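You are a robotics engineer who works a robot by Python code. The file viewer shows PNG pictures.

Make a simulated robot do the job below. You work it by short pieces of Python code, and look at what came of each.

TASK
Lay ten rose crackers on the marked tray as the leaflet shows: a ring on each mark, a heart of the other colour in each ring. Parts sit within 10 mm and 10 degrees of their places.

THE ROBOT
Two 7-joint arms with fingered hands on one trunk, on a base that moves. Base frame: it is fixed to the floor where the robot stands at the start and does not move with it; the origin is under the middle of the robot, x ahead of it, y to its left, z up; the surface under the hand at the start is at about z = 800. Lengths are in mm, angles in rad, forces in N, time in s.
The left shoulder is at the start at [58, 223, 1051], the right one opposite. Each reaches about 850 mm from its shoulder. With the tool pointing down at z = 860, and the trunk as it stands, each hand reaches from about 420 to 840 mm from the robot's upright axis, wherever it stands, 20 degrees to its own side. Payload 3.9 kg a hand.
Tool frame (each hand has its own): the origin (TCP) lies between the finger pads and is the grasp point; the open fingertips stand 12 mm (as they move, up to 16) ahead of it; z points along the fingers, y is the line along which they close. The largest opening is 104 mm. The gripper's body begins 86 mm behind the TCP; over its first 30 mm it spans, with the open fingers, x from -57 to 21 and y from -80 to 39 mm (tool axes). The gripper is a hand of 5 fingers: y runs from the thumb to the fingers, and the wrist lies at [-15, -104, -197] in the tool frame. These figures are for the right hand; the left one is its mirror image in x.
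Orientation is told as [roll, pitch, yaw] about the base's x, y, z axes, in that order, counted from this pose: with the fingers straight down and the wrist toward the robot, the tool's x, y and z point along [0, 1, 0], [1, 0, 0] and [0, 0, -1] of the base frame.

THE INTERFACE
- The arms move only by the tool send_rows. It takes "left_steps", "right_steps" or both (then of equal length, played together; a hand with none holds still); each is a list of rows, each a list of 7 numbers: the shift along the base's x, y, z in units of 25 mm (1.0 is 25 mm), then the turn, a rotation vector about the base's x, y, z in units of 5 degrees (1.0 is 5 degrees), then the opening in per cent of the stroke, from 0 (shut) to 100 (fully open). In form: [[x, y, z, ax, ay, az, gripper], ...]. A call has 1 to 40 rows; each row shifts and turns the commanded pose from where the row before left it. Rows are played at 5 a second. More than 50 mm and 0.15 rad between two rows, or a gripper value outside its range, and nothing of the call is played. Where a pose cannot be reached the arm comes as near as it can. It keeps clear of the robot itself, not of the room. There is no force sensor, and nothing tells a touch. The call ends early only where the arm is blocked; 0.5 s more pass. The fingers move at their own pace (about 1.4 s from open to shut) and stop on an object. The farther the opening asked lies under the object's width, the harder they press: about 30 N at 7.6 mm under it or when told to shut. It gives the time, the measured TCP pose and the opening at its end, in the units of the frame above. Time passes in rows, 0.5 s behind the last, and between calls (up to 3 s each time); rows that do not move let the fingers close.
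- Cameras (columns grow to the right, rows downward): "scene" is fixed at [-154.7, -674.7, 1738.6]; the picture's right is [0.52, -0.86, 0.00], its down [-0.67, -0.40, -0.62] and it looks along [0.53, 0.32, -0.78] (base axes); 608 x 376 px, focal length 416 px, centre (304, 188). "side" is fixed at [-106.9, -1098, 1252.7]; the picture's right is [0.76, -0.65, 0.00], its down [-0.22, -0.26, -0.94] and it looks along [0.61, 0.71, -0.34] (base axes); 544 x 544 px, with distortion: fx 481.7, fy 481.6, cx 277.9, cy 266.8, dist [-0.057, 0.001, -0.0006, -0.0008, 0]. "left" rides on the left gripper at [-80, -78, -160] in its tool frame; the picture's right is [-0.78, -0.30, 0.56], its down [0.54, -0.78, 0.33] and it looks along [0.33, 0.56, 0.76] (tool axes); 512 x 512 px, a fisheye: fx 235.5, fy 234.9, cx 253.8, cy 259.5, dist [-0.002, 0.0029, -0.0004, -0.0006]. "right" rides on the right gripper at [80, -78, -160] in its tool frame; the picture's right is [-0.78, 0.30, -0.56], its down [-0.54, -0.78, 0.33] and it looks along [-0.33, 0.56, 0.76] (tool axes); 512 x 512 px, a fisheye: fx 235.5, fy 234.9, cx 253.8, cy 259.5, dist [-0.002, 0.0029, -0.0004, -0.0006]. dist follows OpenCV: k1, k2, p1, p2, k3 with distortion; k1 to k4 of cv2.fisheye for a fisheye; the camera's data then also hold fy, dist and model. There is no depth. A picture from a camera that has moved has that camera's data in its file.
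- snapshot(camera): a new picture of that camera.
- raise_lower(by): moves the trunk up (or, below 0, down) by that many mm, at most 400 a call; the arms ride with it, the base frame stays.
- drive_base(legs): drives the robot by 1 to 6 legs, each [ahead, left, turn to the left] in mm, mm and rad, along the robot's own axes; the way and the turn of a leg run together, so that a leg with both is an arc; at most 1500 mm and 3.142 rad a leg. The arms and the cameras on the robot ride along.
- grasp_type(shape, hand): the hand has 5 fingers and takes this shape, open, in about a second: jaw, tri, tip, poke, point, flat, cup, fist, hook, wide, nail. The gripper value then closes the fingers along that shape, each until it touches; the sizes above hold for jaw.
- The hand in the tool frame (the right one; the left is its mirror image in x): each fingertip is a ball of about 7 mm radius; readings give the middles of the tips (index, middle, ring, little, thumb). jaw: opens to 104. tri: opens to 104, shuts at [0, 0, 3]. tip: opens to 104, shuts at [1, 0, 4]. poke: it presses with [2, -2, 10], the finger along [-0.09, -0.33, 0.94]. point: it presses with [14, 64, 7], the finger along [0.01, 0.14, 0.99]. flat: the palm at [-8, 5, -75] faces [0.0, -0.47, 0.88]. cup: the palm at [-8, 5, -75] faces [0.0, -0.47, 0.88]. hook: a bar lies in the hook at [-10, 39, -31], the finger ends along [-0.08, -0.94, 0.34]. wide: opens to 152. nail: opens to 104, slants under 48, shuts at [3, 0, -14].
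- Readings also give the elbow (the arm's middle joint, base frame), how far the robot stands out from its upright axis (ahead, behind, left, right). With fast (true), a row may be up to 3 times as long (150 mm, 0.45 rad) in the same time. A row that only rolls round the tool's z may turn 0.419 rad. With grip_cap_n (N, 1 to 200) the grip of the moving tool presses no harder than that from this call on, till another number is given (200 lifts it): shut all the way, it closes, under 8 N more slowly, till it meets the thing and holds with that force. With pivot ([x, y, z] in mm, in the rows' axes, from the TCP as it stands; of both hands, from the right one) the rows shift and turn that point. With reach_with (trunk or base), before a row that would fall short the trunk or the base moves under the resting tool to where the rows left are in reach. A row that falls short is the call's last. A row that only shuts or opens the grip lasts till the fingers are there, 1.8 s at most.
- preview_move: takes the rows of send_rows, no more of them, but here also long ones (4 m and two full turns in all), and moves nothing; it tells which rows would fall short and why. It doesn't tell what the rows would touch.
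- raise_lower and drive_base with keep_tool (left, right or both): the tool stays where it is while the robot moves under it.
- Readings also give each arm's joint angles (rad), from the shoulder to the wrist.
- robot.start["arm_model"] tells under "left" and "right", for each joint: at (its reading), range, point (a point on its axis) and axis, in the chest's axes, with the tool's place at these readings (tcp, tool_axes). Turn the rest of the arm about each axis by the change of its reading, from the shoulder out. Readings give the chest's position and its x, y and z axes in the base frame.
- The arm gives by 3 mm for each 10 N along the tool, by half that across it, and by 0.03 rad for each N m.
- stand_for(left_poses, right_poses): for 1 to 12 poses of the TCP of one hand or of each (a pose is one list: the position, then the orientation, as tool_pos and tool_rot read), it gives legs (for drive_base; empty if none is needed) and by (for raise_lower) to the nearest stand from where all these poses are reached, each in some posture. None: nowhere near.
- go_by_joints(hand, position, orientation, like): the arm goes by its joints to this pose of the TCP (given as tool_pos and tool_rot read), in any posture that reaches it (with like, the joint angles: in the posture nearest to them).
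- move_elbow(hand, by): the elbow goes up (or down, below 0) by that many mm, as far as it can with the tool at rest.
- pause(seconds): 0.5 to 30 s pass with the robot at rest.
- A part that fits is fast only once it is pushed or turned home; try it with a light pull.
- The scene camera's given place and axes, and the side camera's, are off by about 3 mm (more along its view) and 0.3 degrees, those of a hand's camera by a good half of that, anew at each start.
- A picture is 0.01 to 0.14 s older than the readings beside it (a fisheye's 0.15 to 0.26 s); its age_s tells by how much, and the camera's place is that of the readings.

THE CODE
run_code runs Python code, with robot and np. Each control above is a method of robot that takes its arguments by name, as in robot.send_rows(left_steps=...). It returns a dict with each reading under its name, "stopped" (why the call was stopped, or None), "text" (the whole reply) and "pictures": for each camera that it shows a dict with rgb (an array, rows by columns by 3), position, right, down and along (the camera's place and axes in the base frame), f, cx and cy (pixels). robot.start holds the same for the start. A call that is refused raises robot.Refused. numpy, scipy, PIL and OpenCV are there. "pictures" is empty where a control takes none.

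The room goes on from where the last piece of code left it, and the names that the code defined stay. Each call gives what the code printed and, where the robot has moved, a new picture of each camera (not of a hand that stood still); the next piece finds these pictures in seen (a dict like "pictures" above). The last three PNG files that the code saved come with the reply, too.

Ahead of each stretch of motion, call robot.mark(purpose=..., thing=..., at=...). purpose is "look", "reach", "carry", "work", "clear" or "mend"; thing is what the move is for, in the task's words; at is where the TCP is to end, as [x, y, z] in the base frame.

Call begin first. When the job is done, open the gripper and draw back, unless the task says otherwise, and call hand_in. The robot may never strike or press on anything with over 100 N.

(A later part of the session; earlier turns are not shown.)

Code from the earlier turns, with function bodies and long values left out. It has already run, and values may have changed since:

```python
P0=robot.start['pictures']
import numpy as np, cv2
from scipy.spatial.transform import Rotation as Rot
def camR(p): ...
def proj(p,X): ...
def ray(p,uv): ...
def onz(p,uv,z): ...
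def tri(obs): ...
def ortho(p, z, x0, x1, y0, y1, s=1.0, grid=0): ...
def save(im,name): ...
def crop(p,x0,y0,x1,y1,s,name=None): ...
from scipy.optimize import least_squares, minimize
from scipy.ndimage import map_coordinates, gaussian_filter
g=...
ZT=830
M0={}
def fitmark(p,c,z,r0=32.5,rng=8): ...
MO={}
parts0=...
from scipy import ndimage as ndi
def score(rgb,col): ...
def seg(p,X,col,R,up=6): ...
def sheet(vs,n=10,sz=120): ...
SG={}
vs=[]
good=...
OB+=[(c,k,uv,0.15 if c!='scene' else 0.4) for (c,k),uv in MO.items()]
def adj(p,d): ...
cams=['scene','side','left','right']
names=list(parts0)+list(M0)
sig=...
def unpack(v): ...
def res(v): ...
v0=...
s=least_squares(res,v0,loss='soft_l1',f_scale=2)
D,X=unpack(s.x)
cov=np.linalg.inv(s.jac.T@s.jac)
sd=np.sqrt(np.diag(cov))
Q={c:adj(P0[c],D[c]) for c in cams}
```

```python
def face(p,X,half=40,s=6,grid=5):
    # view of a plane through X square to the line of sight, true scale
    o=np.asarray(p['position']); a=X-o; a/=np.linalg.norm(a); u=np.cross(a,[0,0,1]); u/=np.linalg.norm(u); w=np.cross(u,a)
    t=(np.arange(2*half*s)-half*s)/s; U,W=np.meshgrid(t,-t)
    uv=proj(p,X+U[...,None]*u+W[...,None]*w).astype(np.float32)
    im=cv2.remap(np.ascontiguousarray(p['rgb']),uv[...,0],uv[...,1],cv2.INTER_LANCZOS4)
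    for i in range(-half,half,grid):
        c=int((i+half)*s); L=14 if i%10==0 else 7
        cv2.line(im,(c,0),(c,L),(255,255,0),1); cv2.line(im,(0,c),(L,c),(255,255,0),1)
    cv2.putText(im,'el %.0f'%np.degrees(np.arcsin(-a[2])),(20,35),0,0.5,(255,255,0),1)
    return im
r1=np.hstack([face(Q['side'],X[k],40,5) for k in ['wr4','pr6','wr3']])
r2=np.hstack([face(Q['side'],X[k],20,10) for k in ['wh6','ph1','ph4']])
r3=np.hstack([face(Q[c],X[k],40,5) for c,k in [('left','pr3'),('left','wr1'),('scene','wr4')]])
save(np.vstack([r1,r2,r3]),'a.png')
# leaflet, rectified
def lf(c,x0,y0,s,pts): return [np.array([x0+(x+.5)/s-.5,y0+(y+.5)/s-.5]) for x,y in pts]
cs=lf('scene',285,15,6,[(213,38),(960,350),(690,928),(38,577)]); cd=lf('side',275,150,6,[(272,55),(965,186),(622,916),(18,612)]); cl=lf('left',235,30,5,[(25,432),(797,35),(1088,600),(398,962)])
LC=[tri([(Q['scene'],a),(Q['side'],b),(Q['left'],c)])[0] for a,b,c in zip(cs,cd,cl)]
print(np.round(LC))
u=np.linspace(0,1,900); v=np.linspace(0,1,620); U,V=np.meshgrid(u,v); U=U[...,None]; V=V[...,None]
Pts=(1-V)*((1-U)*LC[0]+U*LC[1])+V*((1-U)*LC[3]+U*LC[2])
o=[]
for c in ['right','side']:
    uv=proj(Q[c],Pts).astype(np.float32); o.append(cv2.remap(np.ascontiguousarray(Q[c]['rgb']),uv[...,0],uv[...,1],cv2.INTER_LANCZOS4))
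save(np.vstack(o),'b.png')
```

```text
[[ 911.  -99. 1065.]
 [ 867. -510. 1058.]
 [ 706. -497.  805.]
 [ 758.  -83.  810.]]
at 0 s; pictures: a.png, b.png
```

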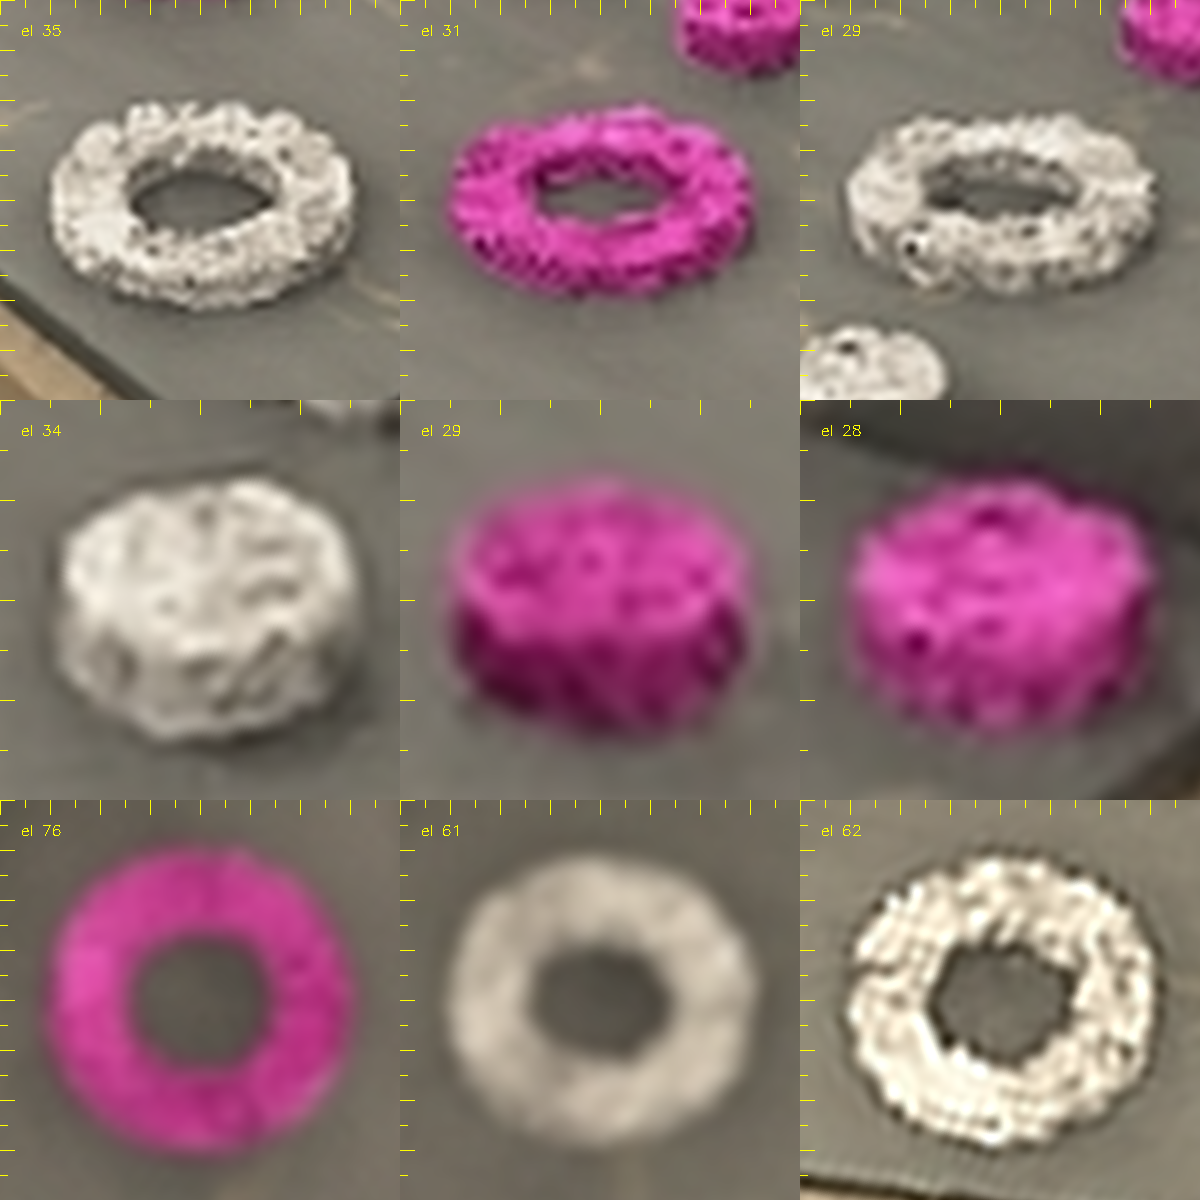

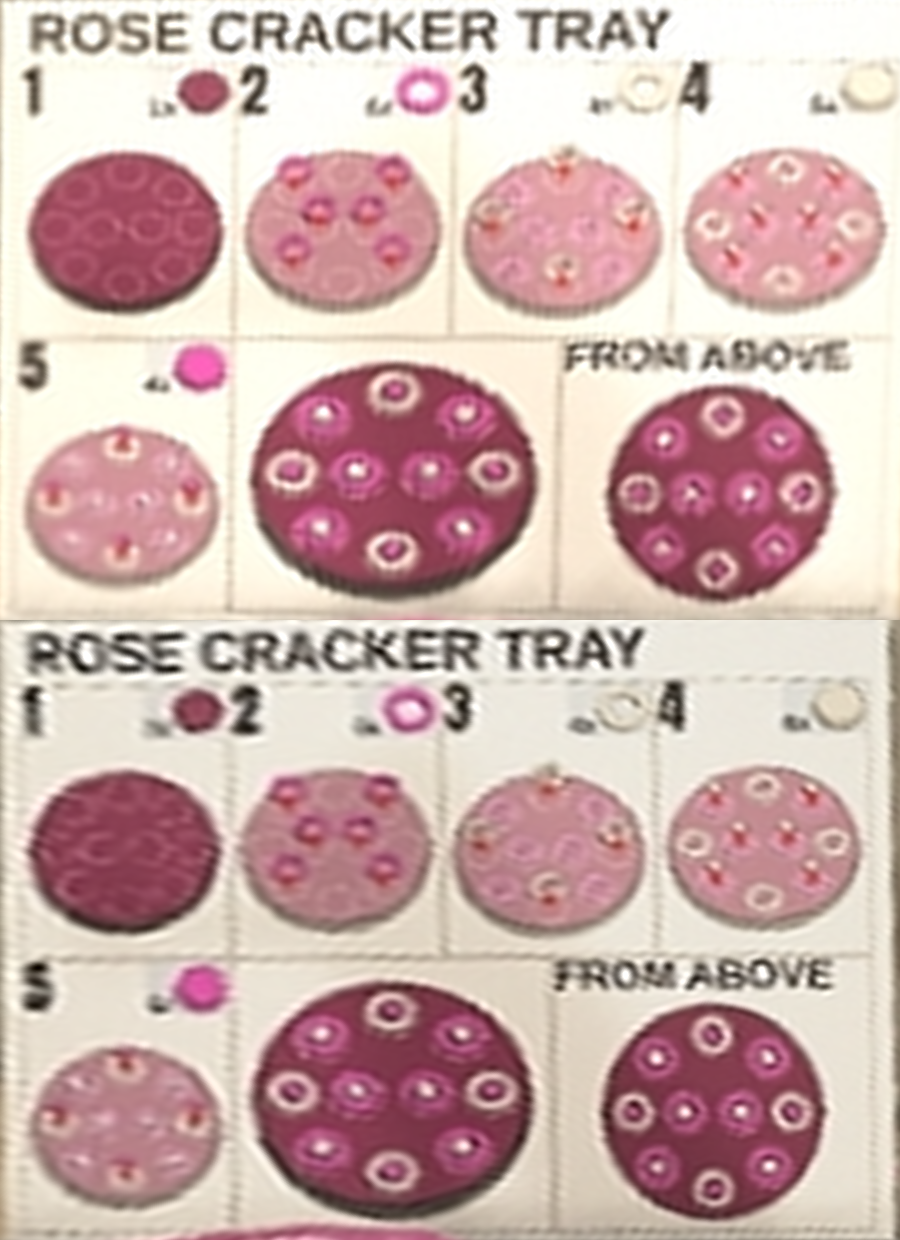

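```python
AM=robot.start['arm_model']
R0=np.array([[0,1,0],[1,0,0],[0,0,-1]],float).T  # columns: tool axes
def Rtool(rpy): return Rot.from_euler('xyz',rpy).as_matrix()@R0
def fk(hand,q):
    m=AM[hand]; R=np.eye(3); t=np.zeros(3); pts=[]; ax=[]
    for i in range(7):
        a=np.array(m['axis'][i]); a/=np.linalg.norm(a); p=np.array(m['point'][i])
        pts.append(R@p+t); ax.append(R@a)
        Ri=Rot.from_rotvec(a*(q[i]-m['at'][i])).as_matrix()
        t=R@(p-Ri@p)+t; R=R@Ri
    return R@np.array(m['tcp'])+t, R@np.array(m['tool_axes']).T, np.array(pts), np.array(ax)
def ik(hand,pos,Rt,chest_p,chest_R,q0,it=120):
    pl=chest_R.T@(np.array(pos)-chest_p); Rl=chest_R.T@Rt
    rg=np.array(AM[hand]['range']); mid=rg.mean(1); hw=(rg[:,1]-rg[:,0])/2; q=np.array(q0,float)
    for i in range(it):
        p,R,pts,ax=fk(hand,q)
        U,S,Vt=np.linalg.svd(Rl@R.T)
        e=np.concatenate([(pl-p)/300,Rot.from_matrix(U@Vt).as_rotvec()])
        J=np.vstack([np.cross(ax,p-pts).T/300,ax.T])
        Jp=J.T@np.linalg.inv(J@J.T+1e-3*np.eye(6))
        g=-((q-mid)/hw)**5*0.15*(i<it-15)
        dq=Jp@e+(np.eye(7)-Jp@J)@g; dq*=min(1,0.3/ (np.abs(dq).max()+1e-9))
        q=np.clip(q+dq,rg[:,0],rg[:,1])
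    p,R,pts,ax=fk(hand,q)
    return q,np.linalg.norm(pl-p),np.linalg.norm(e[3:]),np.min(hw-np.abs(q-mid)),chest_R@pts[3]+chest_p
st=robot.start
cp=np.array(st['chest position']); cR=np.array(st['chest axes']).T
for h in ['left','right']:
    p,R,pts,ax=fk(h,st[h+'_joint angles']); print(cR@p+cp, st[h+'_tool_pos'])
def stand(x,y,hd,dz=0):
    Rz=Rot.from_euler('z',hd).as_matrix(); return Rz@np.array([21,0,1056+dz])+[x,y,0], Rz@cR
Lk='pr1 pr3 wh1 wh2 wh3 FL NL F L N'.split(); Rk='pr4 pr6 wr4 wh6 ph1 ph3 ph4 FR NR F L N'.split()
c_p,c_R=stand(0,-195,np.radians(-8))
for h,ks in (('left',Lk),('right',Rk)):
    for k in ks:
        o=[]
        for yaw in (-70,-50,-30,-8,15,35,55):
            q,ep,er,mg,el=ik(h,X[k]+[0,0,8],Rtool([0,0,np.radians(yaw)]),c_p,c_R,[0.6,0.8,-0.7 if h=='left' else 0.7,1.5,1.3,-1.5,0.8],60)
            o.append('%4d:%s'%(yaw,'%.2f/e%.1f'%(mg,q[3]) if ep<2 else '  x%3.0f   '%ep))
        print(h[0],k.ljust(3),' '.join(o))
lp=[list(X[k]+[0,0,6])+[0,0,y] for k,y in [('pr1',0.2),('wh2',0.2),('wh3',0),('FL',-0.3),('NL',-0.3),('F',-0.4),('L',-0.3)]]
rp=[list(X[k]+[0,0,6])+[0,0,y] for k,y in [('ph4',-0.6),('wr4',-0.4),('ph1',-0.2),('F',0),('N',0),('L',0.2),('NR',0)]]
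print(robot.stand_for(left_poses=lp,right_poses=rp))
```

```text
[ 501.13499596  -24.11780919 1118.30586678] [503.1, -27.1, 1118.1]
[ 314.97152603 -389.34442881 1070.95473965] [317.2, -392.3, 1069.8]
l pr1  -70:0.09/e0.1  -50:0.62/e0.8  -30:0.78/e1.1   -8:0.83/e1.3   15:0.73/e1.4   35:0.57/e1.3   55:0.40/e1.2
l pr3  -70:0.54/e2.0  -50:0.40/e2.1  -30:0.29/e2.2   -8:0.22/e2.3   15:0.21/e2.3   35:0.20/e2.2   55:0.17/e2.1
l wh1  -70:0.53/e0.7  -50:0.70/e1.0  -30:0.80/e1.2   -8:0.78/e1.4   15:0.63/e1.4   35:0.47/e1.4   55:0.31/e1.2
l wh2  -70:0.47/e1.1  -50:0.68/e1.3  -30:0.86/e1.5   -8:0.86/e1.7   15:0.76/e1.7   35:0.54/e1.8   55:0.34/e1.7
l wh3  -70:0.55/e2.0  -50:0.40/e2.1  -30:0.27/e2.2   -8:0.15/e2.4   15:0.09/e2.4   35:0.10/e2.4   55:0.08/e2.3
l FL   -70:0.72/e1.3  -50:0.76/e1.4  -30:0.70/e1.5   -8:0.56/e1.6   15:0.40/e1.5   35:0.28/e1.4   55:0.20/e1.2
l NL   -70:0.48/e2.0  -50:0.37/e2.1  -30:0.31/e2.2   -8:0.30/e2.2   15:0.32/e2.1   35:0.30/e2.0   55:0.29/e1.9
l F    -70:0.59/e1.0  -50:0.64/e1.2  -30:0.64/e1.3   -8:0.59/e1.3   15:0.44/e1.1   35:0.31/e0.9   55:0.15/e0.5
l L    -70:0.72/e1.7  -50:0.68/e1.8  -30:0.59/e1.9   -8:0.49/e1.9   15:0.34/e1.9   35:0.28/e1.8   55:0.25/e1.6
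l N    -70:0.42/e2.1  -50:0.34/e2.2  -30:0.31/e2.2   -8:0.34/e2.2   15:0.35/e2.1   35:0.33/e1.9   55:0.23/e1.8
r pr4  -70:0.22/e1.0  -50:0.37/e1.2  -30:0.53/e1.3   -8:0.68/e1.3   15:0.73/e1.2   35:0.67/e1.0   55:0.53/e0.6
r pr6  -70:0.13/e2.1  -50:0.24/e2.2  -30:0.33/e2.2   -8:0.37/e2.1   15:0.48/e2.0   35:0.62/e1.9   55:0.61/e1.7
r wr4  -70:0.20/e2.2  -50:0.23/e2.3  -30:0.25/e2.3   -8:0.33/e2.2   15:0.48/e2.0   35:0.62/e1.9   55:0.60/e1.7
r wh6  -70:0.25/e1.9  -50:0.47/e2.0  -30:0.57/e1.9   -8:0.65/e1.9   15:0.75/e1.7   35:0.64/e1.5   55:0.48/e1.4
r ph1  -70:0.14/e2.2  -50:0.15/e2.3  -30:0.11/e2.4   -8:0.11/e2.4   15:0.19/e2.3   35:0.31/e2.2   55:0.44/e2.1
r ph3  -70:0.38/e0.9  -50:0.52/e1.1  -30:0.66/e1.1   -8:0.75/e1.1   15:0.73/e0.9   35:0.43/e0.5   55:  x 27   
r ph4  -70:0.52/e0.8  -50:0.64/e0.9  -30:0.76/e0.9   -8:0.78/e0.8   15:0.36/e0.4   35:  x 32      55:  x 66   
r FR   -70:0.10/e1.1  -50:0.18/e1.3  -30:0.32/e1.5   -8:0.49/e1.5   15:0.63/e1.5   35:0.69/e1.4   55:0.66/e1.3
r NR   -70:0.28/e1.9  -50:0.29/e2.0  -30:0.30/e2.1   -8:0.32/e2.2   15:0.32/e2.2   35:0.38/e2.1   55:0.50/e2.0
r F    -70:0.06/e0.4  -50:0.26/e0.9  -30:0.39/e1.1   -8:0.52/e1.2   15:0.57/e1.2   35:0.57/e1.1   55:0.53/e0.9
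r L    -70:  x 28     -50:0.10/e1.0  -30:0.23/e1.3   -8:0.35/e1.4   15:0.44/e1.5   35:0.49/e1.5   55:0.49/e1.4
r N    -70:0.25/e1.7  -50:0.31/e1.9  -30:0.33/e2.0   -8:0.35/e2.1   15:0.33/e2.2   35:0.36/e2.2   55:0.45/e2.1
{'stopped': None, 'text': 'legs: [[75.0, -225.0, 0.0]]\nby: 100.0', 'legs': [[75.0, -225.0, 0.0]], 'by': 100.0, 'pictures': {}}
at 0 s; pictures: scene, side
```

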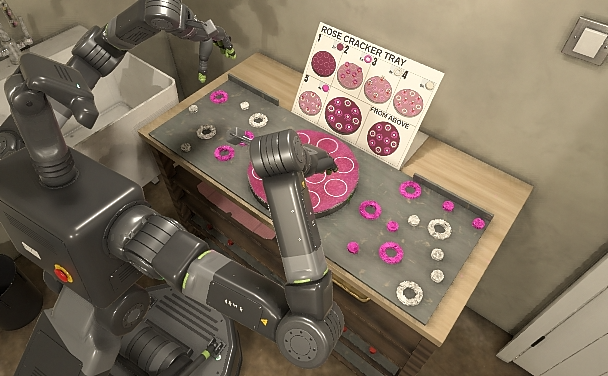

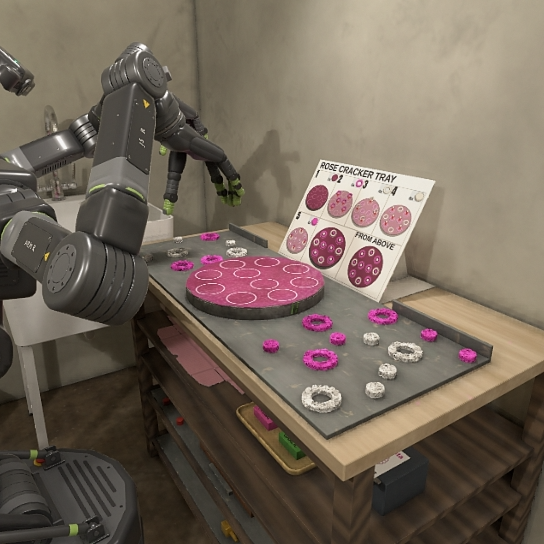

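```python
o=[ortho(Q[c],200,-400,700,-900,400,0.5,100) for c in ['scene','right']]
o2=[ortho(Q[c],200,-400,700,-900,400,0.5,100) for c in ['left','side']]
save(np.vstack([np.hstack(o),np.hstack(o2)]),'a.png')
tests=[('left',k,y) for k,y in [('pr1',0),('pr3',-20),('wh1',-10),('wh3',-20),('NL',-20),('F',-20),('N',-20)]]+[('right',k,y) for k,y in [('pr4',-20),('ph1',0),('wr4',0),('ph4',-25),('ph3',-20),('F',5),('L',10),('N',5),('NR',0)]]
print(' '*22,' '.join(k.ljust(8) for h,k,y in tests))
for x,y,hd,dz in [(0,-195,-8,0),(0,-195,-8,60),(0,-200,-8,100),(-25,-200,-8,0),(-25,-200,-8,60),(0,-220,0,60),(0,-220,0,0)]:
    c_p,c_R=stand(x,y,np.radians(hd),dz); o=[]
    for h,k,yaw in tests:
        q,ep,er,mg,el=ik(h,X[k]+[0,0,8],Rtool([0,0,np.radians(yaw)]),c_p,c_R,[0.6,0.8,-0.7 if h=='left' else 0.7,1.5,1.3,-1.5,0.8],50)
        o.append('%.2f/%.1f'%(mg,q[3]) if ep<2 else ' x%3.0f   '%ep)
    print(str((x,y,hd,dz)).ljust(22),' '.join(o))
```

```text
pr1      pr3      wh1      wh3      NL       F        N        pr4      ph1      wr4      ph4      ph3      F        L        N        NR      
(0, -195, -8, 0)       0.81/1.3 0.25/2.3 0.78/1.4 0.21/2.3 0.29/2.2 0.62/1.3 0.31/2.2 0.59/1.3 0.13/2.4 0.38/2.1 0.77/0.9 0.71/1.1 0.54/1.2 0.41/1.5 0.31/2.2 0.31/2.2
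(0, -195, -8, 60)      0.92/1.3 0.29/2.2 0.88/1.3 0.26/2.3 0.32/2.2 0.60/1.2 0.34/2.2 0.68/1.3 0.18/2.3 0.42/2.1 0.84/0.9 0.80/1.1 0.51/1.2 0.39/1.5 0.22/2.1 0.30/2.2
(0, -200, -8, 100)     1.01/1.2 0.34/2.2 0.97/1.3 0.32/2.2 0.35/2.2 0.60/1.2 0.36/2.1 0.75/1.2 0.23/2.3 0.45/2.1 0.79/0.8 0.87/1.0 0.48/1.2 0.36/1.4 0.24/2.1 0.32/2.1
(-25, -200, -8, 0)     0.82/1.2 0.34/2.2 0.80/1.2 0.30/2.2 0.37/2.1 0.58/1.1 0.37/2.1 0.63/1.2 0.21/2.3 0.43/2.1 0.72/0.8 0.75/1.0 0.47/1.1 0.37/1.4 0.33/2.1 0.35/2.1
(-25, -200, -8, 60)    0.94/1.1 0.38/2.1 0.91/1.2 0.34/2.2 0.40/2.1 0.57/1.1 0.39/2.1 0.73/1.1 0.25/2.3 0.47/2.0 0.65/0.7 0.86/0.9 0.45/1.0 0.35/1.3 0.27/2.1 0.33/2.1
(0, -220, 0, 60)       0.94/1.1 0.41/2.1 0.91/1.1 0.38/2.1 0.40/2.1 0.46/1.1 0.39/2.1 0.61/1.5 0.06/2.5 0.30/2.2 0.80/1.1 0.74/1.3 0.61/1.4 0.45/1.5 0.15/2.2 0.24/2.3
(0, -220, 0, 0)        0.82/1.1 0.36/2.1 0.80/1.2 0.34/2.2 0.38/2.1 0.47/1.1 0.37/2.1 0.53/1.5 0.01/2.5 0.25/2.3 0.71/1.2 0.65/1.3 0.54/1.4 0.43/1.6 0.28/2.2 0.22/2.3
at 0 s; pictures: a.png
```

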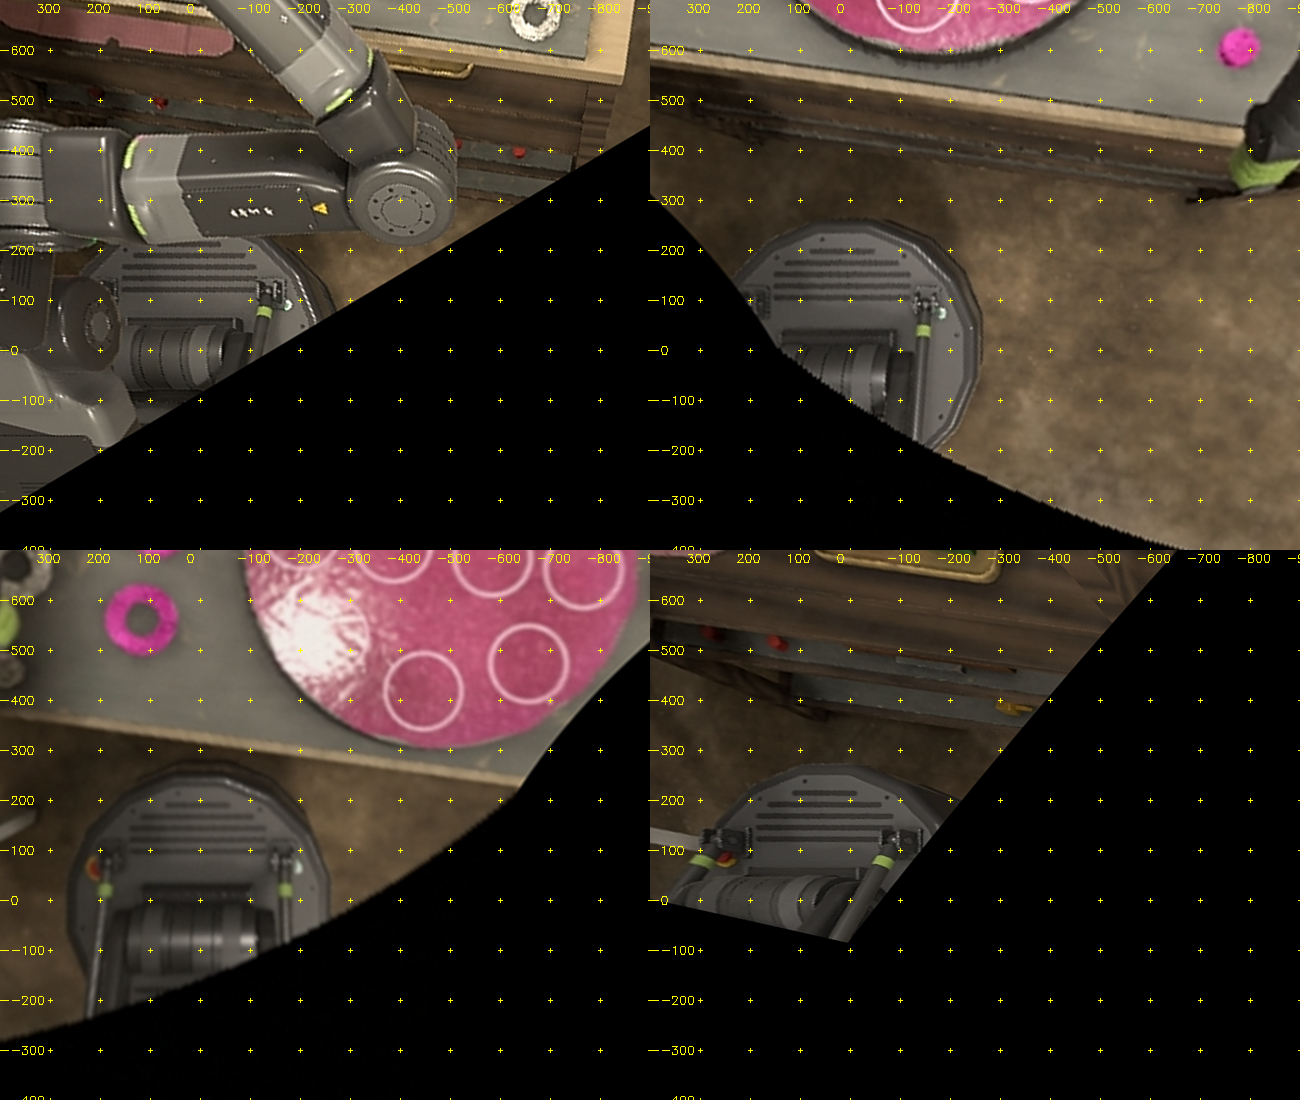

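```python
def show(r,keys=None):
    for k,v in r.items():
        if k in ('text','pictures','arm_model'): continue
        if keys is None or any(s in k for s in keys): print(k,v)
robot.mark(purpose='reach',thing='pink rings (stand in front of the tray)',at=[475,-297,1118])
r=robot.drive_base(legs=[[-8,-200,-0.138]]); show(r)
r1=robot.grasp_type(shape='tri',hand='left'); r2=robot.grasp_type(shape='tri',hand='right'); show(r2,['finger','shape','width'])
last=r2
```

```text
stopped None
time_s 2.4
left_tool_pos [472.3, -297.8, 1117.8]
left_tool_rot [0.003, 0.0, -0.144]
left_gripper_width 103.6
left_shape jaw
left_fingertips [[-6.2, 57.9, 3.7], [10.8, 59.2, 4.4], [27.7, 59.4, -0.1], [42.7, 57.0, -19.3], [0.1, -58.8, 2.3]]
left_joint angles [2.0, 0.101, -1.016, 1.489, 1.103, -2.011, 1.175]
left_elbow [378.0, -16.7, 1147.6]
right_tool_pos [235.2, -632.9, 1070.6]
right_tool_rot [0.002, 0.002, -0.142]
right_gripper_width 103.6
right_shape jaw
right_fingertips [[6.2, 58.5, 3.2], [-11.1, 58.1, 3.7], [-27.5, 58.5, 0.4], [-42.9, 57.2, -18.7], [0.1, -59.3, 2.1]]
right_joint angles [0.276, 1.497, 0.88, 2.197, 1.723, -1.885, 0.6]
right_elbow [-32.8, -754.2, 1042.5]
trunk travel left (down, up) [-175.0, 216.0]
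robot x, y, heading [-20.5, -197.5, -0.14]
stands out [580.0, 424.0, 308.0, 621.0]
chest position [-3.9, -202.8, 1056.9]
chest axes [[0.9758, -0.1408, -0.1676], [0.1431, 0.9897, 0.0017], [0.1657, -0.0257, 0.9858]]
left_gripper_width 102.0
left_shape tri
left_fingertips [[-8.2, 57.8, 3.2], [9.2, 59.0, 4.7], [24.9, -7.2, -55.3], [36.1, -8.4, -60.8], [-0.2, -59.8, 2.2]]
right_gripper_width 102.2
right_shape tri
right_fingertips [[9.1, 58.4, 3.5], [-9.0, 58.6, 4.1], [-23.4, -5.8, -53.1], [-37.0, -8.5, -56.1], [0.1, -59.3, 2.1]]
at 4 s; pictures: scene, right, left, side
```

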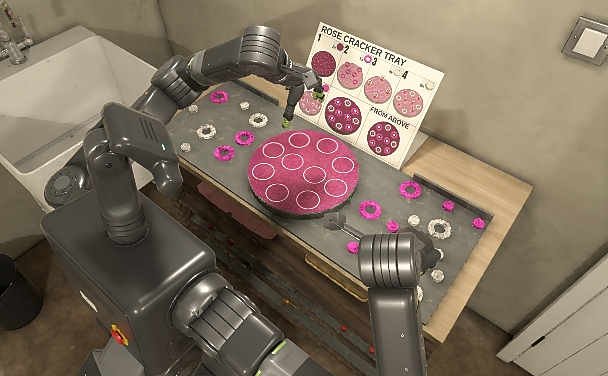

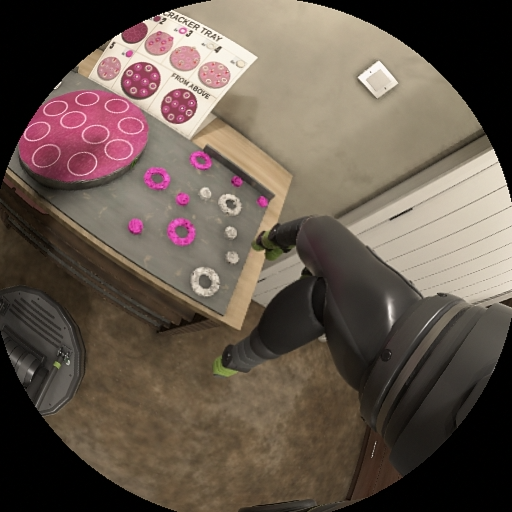

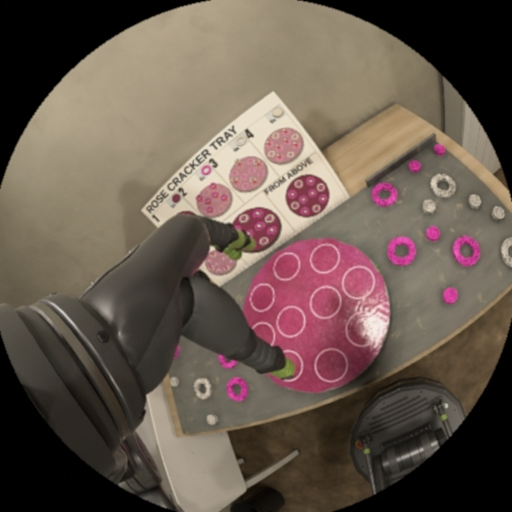

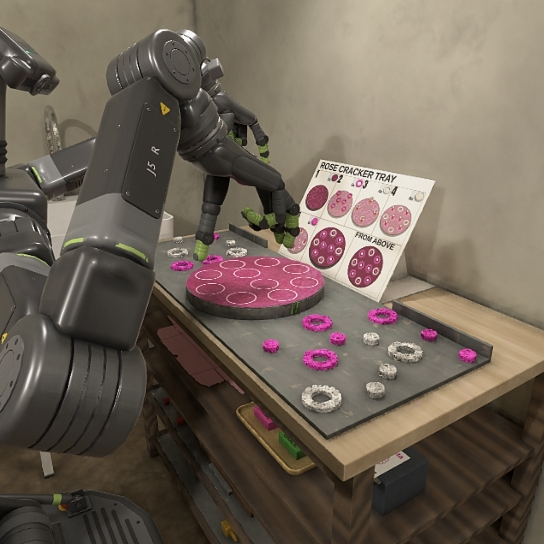

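```python
PICS=[dict(P0[c],cam=c) for c in cams]          # every picture used
OBS=[(cams.index(c),k,uv,s_) for c,k,uv,s_ in OB]
XE={k:v.copy() for k,v in X.items()}
CD={c:D[c].copy() for c in cams}
ZZ=dict(r=812.7,h=815.3,t=837.0)
def fix(p,cam): return adj(p,CD[cam])
def zof(k,zr,zh,zt):
    if k in M0: return zt
    if k.endswith('@'): return zt+(5.0 if k[1]=='r' else 5.0+zh-zr)
    return zr if k[1]=='r' else zh
def BA(verbose=True):
    global XE,CD,ZZ,PD
    nm=sorted({o[1] for o in OBS}); hp=[i for i,p in enumerate(PICS) if p['cam'] in('left','right')]
    ps=np.array([.5,.5,.5,.002,.002,.002]); n0=27+2*len(nm)
    byp={i:[o for o in OBS if o[0]==i] for i in range(len(PICS))}
    arr={i:(np.array([nm.index(o[1]) for o in ob]),np.array([o[2] for o in ob]),np.array([o[3] for o in ob])[:,None]) for i,ob in byp.items() if ob}
    def un(v):
        D={c:v[6*i:6*i+6]*sig[c] for i,c in enumerate(cams)}
        Xa=np.column_stack([v[27:n0].reshape(-1,2),[zof(k,*v[24:27]) for k in nm]])
        E={i:v[n0+6*j:n0+6*j+6]*ps for j,i in enumerate(hp)}
        return D,Xa,E
    def rs(v):
        D,Xa,E=un(v); o=[v[:24],v[n0:]]
        for i,(ix,uv,sg) in arr.items():
            p=PICS[i]; o.append(((proj(adj(p,D[p['cam']]+E.get(i,0)),Xa[ix])-uv)/sg).ravel())
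        return np.concatenate(o)
    v0=np.concatenate([CD[c]/sig[c] for c in cams]+[[ZZ['r'],ZZ['h'],ZZ['t']]]+[XE[k][:2] for k in nm]+[np.zeros(6*len(hp))])
    s=least_squares(rs,v0,loss='soft_l1',f_scale=2,x_scale='jac',max_nfev=25)
    CD,Xa,PD=un(s.x); ZZ=dict(zip('rht',s.x[24:27])); old=dict(XE)
    for k,x in zip(nm,Xa): XE[k]=x
    sd=np.sqrt(np.diag(np.linalg.inv(s.jac.T@s.jac)))
    if verbose:
        print('cost %.1f n %d'%(s.cost,len(OBS)),{k:round(v,1) for k,v in ZZ.items()},sd[24:27].round(1)); print(s.x[:24].reshape(4,6).round(2))
        print('; '.join('%s %.1f %.1f'%(k,*XE[k][:2]) for k in nm),'sd',np.median(sd[27:n0]).round(1))
        for i,k,uv,sg in OBS:
            e=proj(adj(PICS[i],CD[PICS[i]['cam']]+PD.get(i,0)),XE[k])-uv
            if np.abs(e).max()>3*sg: print('res',i,PICS[i]['cam'],k,e.round(2))
def fitmark2(p,c,rng=6):
    v,sc=fitmark(p,c,c[2],r0=31.2,rng=rng); return proj(p,[v[0],v[1],c[2]]),v,sc
def survey(p,cam,partkeys,markkeys):
    q=fix(p,cam); out={}; vs=[]
    for k in partkeys:
        r=seg(q,XE[k],k[0],31 if k[1]=='r' else 14,up=6 if cam in('scene','side') else 4)
        if r:
            out[k]=(r['c'],0.3 if k[0]=='p' else 0.5); vs.append((cam[:2]+' '+k,r['vis']))
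            print(cam,k,(onz(q,r['c'],XE[k][2])-XE[k])[:2].round(1))
    for k in markkeys:
        uv,v,sc=fitmark2(q,XE[k]); out[k]=(uv,0.15 if cam!='scene' else 0.3); print(cam,k,(v[:2]-XE[k][:2]).round(1),'r %.1f sc %.0f'%(v[2],sc))
    return out,vs
def addpic(p,cam,out,skip=()):
    PICS.append(dict(p,cam=cam))
    for k,(uv,sg) in out.items():
        if k not in skip: OBS.append((len(PICS)-1,k,uv,sg))
P1=seen
oR,v1=survey(P1['right'],'right','pr4 pr5 pr6 wr3 wr4 wh4 wh5 wh6 ph1 ph2 ph3 ph4'.split(),list(M0))
oL,v2=survey(P1['left'],'left','pr3 pr4 pr5 pr6 wr2 wr3 wh3 wh4 wh5 ph1 ph2 ph3 ph4'.split(),'FL F FR iL iR N'.split())
oS,v3=survey(P1['scene'],'scene','pr2 wr2 wh3'.split(),list(M0))
save(sheet(v1+v2+v3,10,130),'a.png')
```

```text
right pr4 [-1.2 -0.4]
right pr5 [-1.5 -1.1]
right pr6 [-1.4 -0.2]
right wr3 [-0.7  0.2]
right wr4 [-0.6 -0.8]
right wh4 [-1.4 -2. ]
right wh5 [ 2.2 -1.5]
right wh6 [ 0.9 -2.5]
right ph1 [-0.6 -0.7]
right ph2 [-0.9 -0.5]
right ph3 [-1.  -0.9]
right ph4 [-2.  -0.4]
right FL [-0.2 -1.3] r 30.9 sc 35
right F [-0.4 -1.3] r 31.0 sc 35
right FR [-0.6 -1.2] r 30.9 sc 39
right L [ 0. -1.] r 30.9 sc 39
right iL [-0.1 -0.9] r 30.9 sc 41
right iR [-0.3 -1. ] r 31.0 sc 43
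right R [-0.5 -1. ] r 30.9 sc 46
right NL [ 0.  -0.5] r 31.0 sc 47
right N [-0.1 -0.5] r 31.0 sc 43
right NR [-0.3 -0.8] r 31.0 sc 50
left pr3 [-0.8 -0.9]
left pr4 [-1.  -0.9]
left pr5 [-1. -1.]
left pr6 [-0.7 -0.2]
left wr2 [-1.4  0.9]
left wr3 [-0.2 -1.1]
left wh3 [-1.7 -0.1]
left wh4 [-0.7 -3.6]
left wh5 [ 0.  -2.2]
left ph1 [-1.2 -1.2]
left ph2 [-0.4 -1.1]
left ph3 [-0.7 -1.2]
left ph4 [-0.6 -1.6]
left FL [-0.5 -0.6] r 31.0 sc 38
left F [-0.5 -1. ] r 31.1 sc 39
left FR [-0.7 -1. ] r 31.0 sc 44
left iL [-0.7 -0.8] r 31.0 sc 46
left iR [-0.8 -1. ] r 31.0 sc 47
left N [-0.9 -0.8] r 31.0 sc 44
scene pr2 [0.9 0.1]
scene wr2 [-1.1  0.7]
scene wh3 [ 0.2 -0.3]
scene FL [-0.4 -0.1] r 30.9 sc 49
scene F [-0.1 -0.1] r 31.0 sc 48
scene FR [-0.2 -0. ] r 30.8 sc 50
scene L [-0.1 -0.1] r 31.0 sc 52
scene iL [-0.2 -0.1] r 30.8 sc 47
scene iR [-0.1  0. ] r 31.1 sc 49
scene R [-0.4  0.1] r 31.0 sc 52
scene NL [-0.1  0. ] r 31.0 sc 56
scene N [-0.  -0.1] r 30.9 sc 50
scene NR [0.1 0.1] r 30.9 sc 50
at 4 s; pictures: a.png
```

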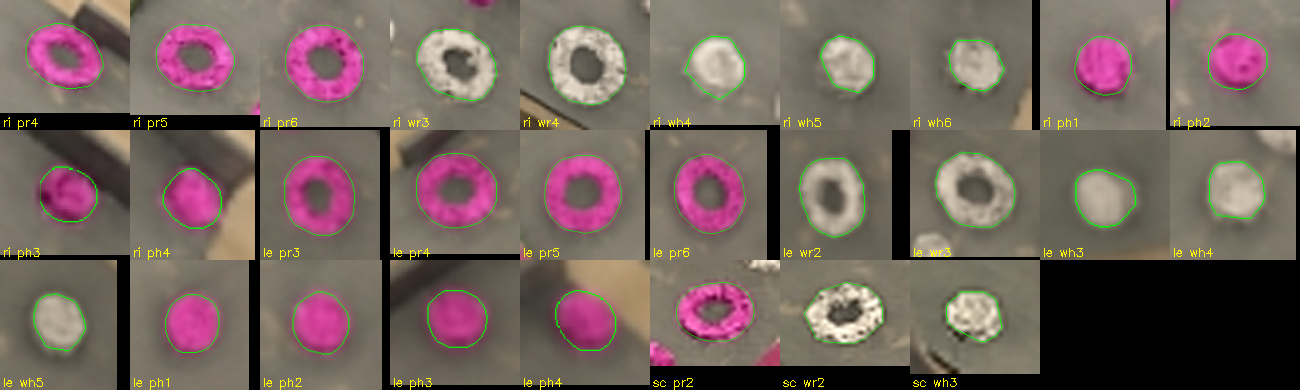

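```python
addpic(P1['right'],'right',oR); addpic(P1['left'],'left',oL); addpic(P1['scene'],'scene',oS)
OBS[:]=[(i,k,uv,1.0 if k.startswith('wh') and PICS[i]['cam']!='scene' else sg) for i,k,uv,sg in OBS]
BA()
def rd(r,hand): return np.array(r[hand+'_tool_pos'],float),Rot.from_matrix(Rtool(r[hand+'_tool_rot']))
def RT(yaw,pitch=0,roll=0):   # degrees; pitch and roll are about the hand's own (yawed) axes
    return Rot.from_matrix(Rtool(np.radians([roll,pitch,yaw])))
CMD={h:[*rd(last,h),100.] for h in ('left','right')}
def W(p,R=None,g=None,v=42,r=0): return dict(p=np.array(p,float),R=R,g=g,v=v,r=r)
def dense(hand,wps,start=None):
    p,R,g=start or CMD[hand]; Rb=R
    K=[np.concatenate([p,np.zeros(3),[g]])]; V=[]; B=[0]
    for w in wps:
        R=w['R'] if w['R'] is not None else R; g=w['g'] if w['g'] is not None else g
        K.append(np.concatenate([w['p'],(R*Rb.inv()).as_rotvec()*300,[g]])); V.append(w['v']); B.append(w['r'])
    K=np.array(K); L=np.linalg.norm(np.diff(K[:,:6],axis=0),axis=1)+1e-6; B[-1]=0
    pts=[K[0]]; vs=[V[0]]
    for i in range(len(L)):
        r1=min(B[i+1],L[i]*(1 if i==0 else .5),L[i+1]*(1 if i+2==len(L) else .5)) if i+1<len(L) else 0
        a=pts[-1]; b=K[i+1]+(K[i]-K[i+1])*r1/L[i]
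        n=max(2,int(np.linalg.norm((b-a)[:6])/1.0))
        for t in np.linspace(0,1,n)[1:]: pts.append(a+(b-a)*t); vs.append(V[i])
        if r1>0:
            c=K[i+1]+(K[i+2]-K[i+1])*r1/L[i+1]
            for t in np.linspace(0,1,max(3,int(2*r1)))[1:]: pts.append((1-t)**2*b+2*t*(1-t)*K[i+1]+t*t*c); vs.append(V[i]*(1-t)+V[i+1]*t)
    return np.array(pts),np.array(vs,float),Rb
def timed(pts,vs,acc=14):
    ds=np.linalg.norm(np.diff(pts[:,:6],axis=0),axis=1)+1e-9; v=vs.copy(); v[0]=min(v[0],3); v[-1]=min(v[-1],2)
    for i in range(1,len(v)): v[i]=min(v[i],np.sqrt(v[i-1]**2+2*acc*ds[i-1]))
    for i in range(len(v)-2,-1,-1): v[i]=min(v[i],np.sqrt(v[i+1]**2+2*acc*ds[i]))
    return np.concatenate([[0],np.cumsum(2*ds/(v[1:]+v[:-1]))])
def plan(hand,wps,n=None):
    pts,vs,Rb=dense(hand,wps); T=timed(pts,vs); n=max(n or 1,int(np.ceil(T[-1])))
    tt=np.linspace(0,T[-1],n+1); S=np.column_stack([np.interp(tt,T,pts[:,j]) for j in range(7)])
    Rs=[Rot.from_rotvec(s[3:6]/300)*Rb for s in S]
    rows=[[*((S[i+1,:3]-S[i,:3])/25),*((Rs[i+1]*Rs[i].inv()).as_rotvec()/np.radians(5)),float(np.clip(S[i+1,6],0,100))] for i in range(n)]
    return [[float(x) for x in r] for r in rows],[S[-1,:3].copy(),Rs[-1],float(S[-1,6])],S
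def report(r,hands):
    if r['stopped']: print('STOPPED',r['stopped'])
    for h in hands:
        p,R=rd(r,h); print(h,'t',r['time_s'],'pos',p,'err',(p-CMD[h][0]).round(1),'roterr',np.degrees((R*CMD[h][1].inv()).as_rotvec()).round(2),'w',r[h+'_gripper_width'],'elbow',r[h+'_elbow'],'q',np.round(r[h+'_joint angles'],2))
def tips(r,h):
    p,R=rd(r,h); t=np.array(r[h+'_fingertips']); return p+R.apply(t)
def go(left=None,right=None,preview=False,quiet=False,**kw):
    global last
    ws={h:w for h,w in (('left',left),('right',right)) if w}
    n=max(len(plan(h,w)[0]) for h,w in ws.items()); pl={h:plan(h,w,n) for h,w in ws.items()}
    args={h+'_steps':pl[h][0] for h in pl}
    if preview: print(n,'rows',robot.preview_move(**args)['text']); return pl
    r=robot.send_rows(**args,**kw); last=r
    for h in pl: CMD[h]=pl[h][1]
    if not quiet or r['stopped']: report(r,ws)
    if r['stopped']: raise RuntimeError(r['text'])
    return r
def grip(hand,g,n=1,**kw):
    global last
    r=robot.send_rows(**{hand+'_steps':[[0,0,0,0,0,0,float(g)]]*n},**kw); last=r; CMD[hand][2]=float(g); report(r,[hand]); return r
def up(p,z): return np.array([p[0],p[1],z])
wl=[W(up(XE['pr3'],930),RT(-20),75,r=60),W(up(XE['pr3'],865),v=25)]
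wr=[W(up(XE['pr5'],950),RT(-8),75,r=60),W(up(XE['pr5'],865),v=25)]
pl=go(left=wl,right=wr,preview=True)
```

```text
cost 16.5 n 139 {'r': np.float64(811.9), 'h': np.float64(814.6), 't': np.float64(836.2)} [2.1 2.1 2. ]
[[ 0.06 -0.7   0.01 -1.55 -1.14 -0.8 ]
 [ 0.1   0.58  0.09  0.21  0.28 -0.47]
 [-0.65  0.45  1.04  0.26 -0.31  0.52]
 [ 0.68  0.82 -0.45  0.26 -0.71 -0.07]]
F 654.4 -276.9; FL 632.0 -190.6; FR 609.2 -353.8; L 554.9 -145.7; N 423.4 -245.0; NL 468.6 -168.0; NR 445.8 -331.2; R 522.7 -376.2; iL 544.6 -220.2; iR 533.1 -301.7; ph1 386.4 -500.8; ph2 498.2 -561.9; ph3 640.3 -667.6; ph4 625.0 -756.6; pr1 691.4 172.8; pr2 570.3 -24.2; pr3 485.2 -9.7; pr4 642.5 -555.6; pr5 519.2 -486.9; pr6 423.6 -590.2; wh1 697.7 66.4; wh2 594.4 204.4; wh3 442.6 106.8; wh4 546.2 -603.4; wh5 478.1 -693.9; wh6 420.1 -713.5; wr1 662.4 -13.9; wr2 533.0 98.8; wr3 557.2 -672.2; wr4 343.9 -671.8 sd 1.9
13 rows every row is in reach
left fingertips at the last pose, as now bent (base frame): [[535.0, -34.0, 863.0], [542.0, -19.0, 862.0], [486.0, 19.0, 921.0], [488.0, 30.0, 927.0], [427.0, 13.0, 864.0]]
right fingertips at the last pose, as now bent (base frame): [[577.0, -486.0, 863.0], [575.0, -503.0, 862.0], [508.0, -508.0, 919.0], [503.0, -521.0, 923.0], [460.0, -477.0, 864.0]]
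at 4 s; pictures: scene, side
```

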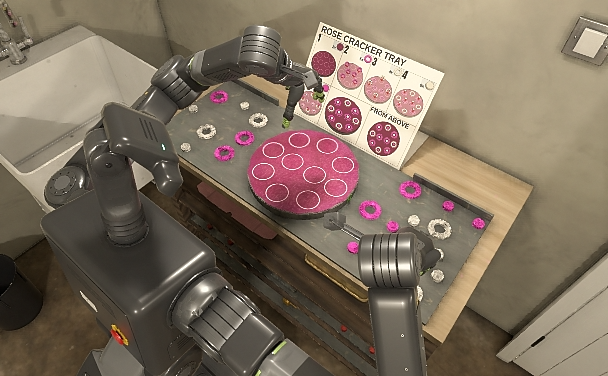

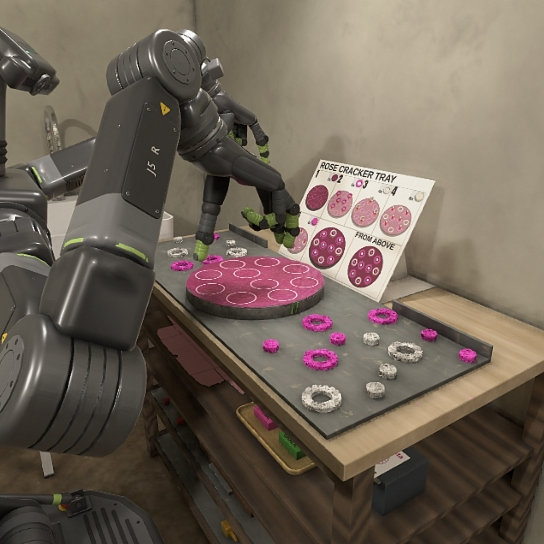

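```python
robot.mark(purpose='reach',thing='pink ring',at=up(XE['pr5'],865).round(1).tolist())
r=go(left=wl,right=wr)
for h in ('left','right'): print(h,r[h+'_fingertips'],tips(r,h).round(1))
show(r,['chest','trunk','robot'])
```

```text
left t 8.1 pos [485.9  -7.9 866.5] err [0.7 1.8 1.5] roterr [-0.18  0.19  0.12] w 77.5 elbow [229.6, 298.7, 1036.0] q [ 1.58  1.25 -1.34  2.19  1.14 -1.19  0.8 ]
right t 8.1 pos [ 517.8 -486.2  865.8] err [-1.4  0.7  0.8] roterr [ 0.02  0.11 -0.14] w 79.1 elbow [192.5, -657.7, 1186.3] q [-0.8   2.44  0.8   1.85  1.25 -0.82  1.28]
left [[-8.2, 45.7, 4.6], [8.1, 45.8, 4.0], [24.3, -6.8, -55.5], [36.0, -7.8, -63.5], [-0.6, -46.7, 2.8]] [[526.1 -31.2 861.8]
 [531.7 -15.9 862.4]
 [487.9  17.4 921.9]
 [491.   28.8 929.9]
 [441.8   7.4 863.8]]
right [[9.4, 46.1, 4.1], [-8.9, 46.0, 4.2], [-25.2, -6.7, -55.2], [-36.7, -8.6, -62.5], [0.1, -47.2, 2.5]] [[ 564.8 -483.4  861.6]
 [ 562.1 -501.5  861.5]
 [ 507.7 -510.2  921. ]
 [ 504.2 -521.3  928.3]
 [ 471.1 -479.4  863.4]]
trunk travel left (down, up) [-175.0, 216.0]
robot x, y, heading [-20.5, -197.5, -0.14]
chest position [-2.6, -201.3, 1055.6]
chest axes [[0.9754, -0.141, -0.1697], [0.143, 0.9897, -0.0004], [0.168, -0.0238, 0.9855]]
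at 8 s; pictures: scene, right, left, side
```

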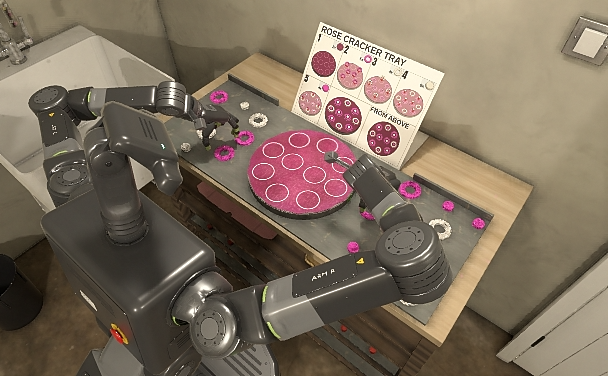

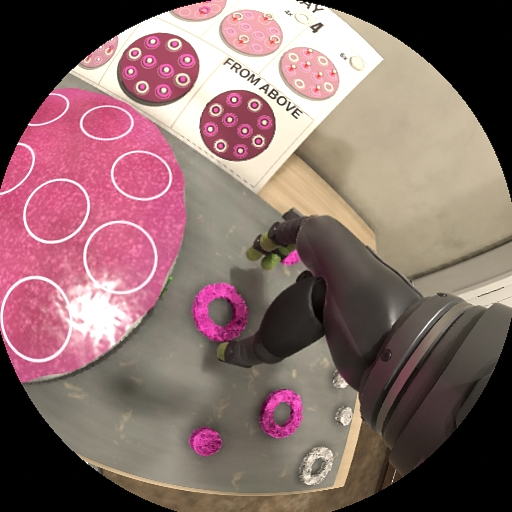

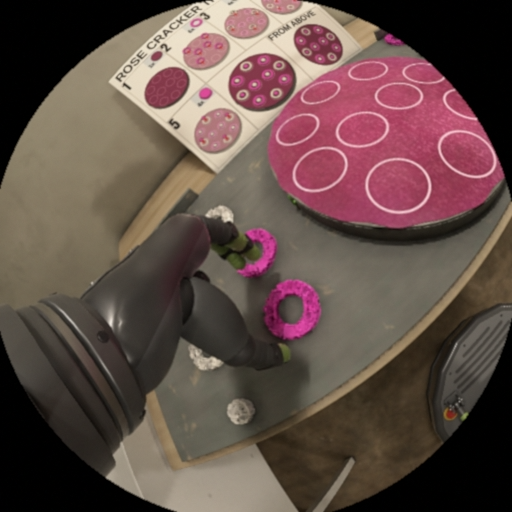

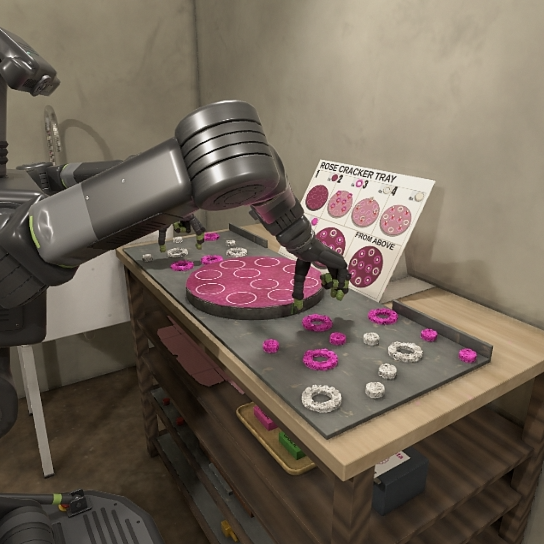

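```python
P2=seen
print({c:(P2[c]['position'],P2[c]['age_s']) for c in P2})
oR,v1=survey(P2['right'],'right','pr5 pr6 wr4 ph1'.split(),'FR R iR NR'.split())
oL,v2=survey(P2['left'],'left','pr3 wh3'.split(),'FL F FR L iL iR NL'.split())
qR=fix(P2['right'],'right'); qL=fix(P2['left'],'left')
r1=np.hstack([face(qR,XE['pr5'],40,5),face(qR,XE['pr6'],40,5),face(qL,XE['pr3'],40,5)])
r2=np.hstack([face(qR,XE['ph1'],20,10),face(qL,XE['wh3'],20,10),face(qR,XE['wr4'],40,5)])
save(np.vstack([r1,r2]),'a.png')
crop(P2['right'],105,0,375,175,4.5,'b.png')
save(sheet(v1+v2,6,200),'c.png')
```

```text
{'scene': (array([-154.7, -674.7, 1738.6]), 0.116), 'right': (array([ 454.7, -395.2, 1027.2]), 0.208), 'left': (array([ 385.2,  -56.9, 1026.6]), 0.235), 'side': (array([ -106.9, -1098. ,  1252.7]), 0.11)}
right pr5 [0.2 0.2]
right pr6 [ 0.4 -0.9]
right wr4 [ 1.1 -5.9]
right ph1 [-0.3 -0.7]
right FR [1.1 0.2] r 31.4 sc 114
right R [ 0.3 -0.3] r 31.4 sc 107
right iR [0.3 0.4] r 31.4 sc 128
right NR [-0.5 -0. ] r 31.4 sc 119
left pr3 [-1.  -3.1]
left wh3 [ 6. 13.]
left FL [ 0.8 -3.3] r 31.2 sc 60
left F [ 0.9 -3.7] r 31.2 sc 42
left FR [ 0.5 -3.6] r 31.1 sc 38
left L [ 0.5 -2.8] r 31.2 sc 85
left iL [ 0.3 -3. ] r 31.2 sc 75
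left iR [ 0.2 -3. ] r 31.1 sc 61
left NL [ 0.1 -2.6] r 31.2 sc 97
at 8 s; pictures: a.png, b.png, c.png
```

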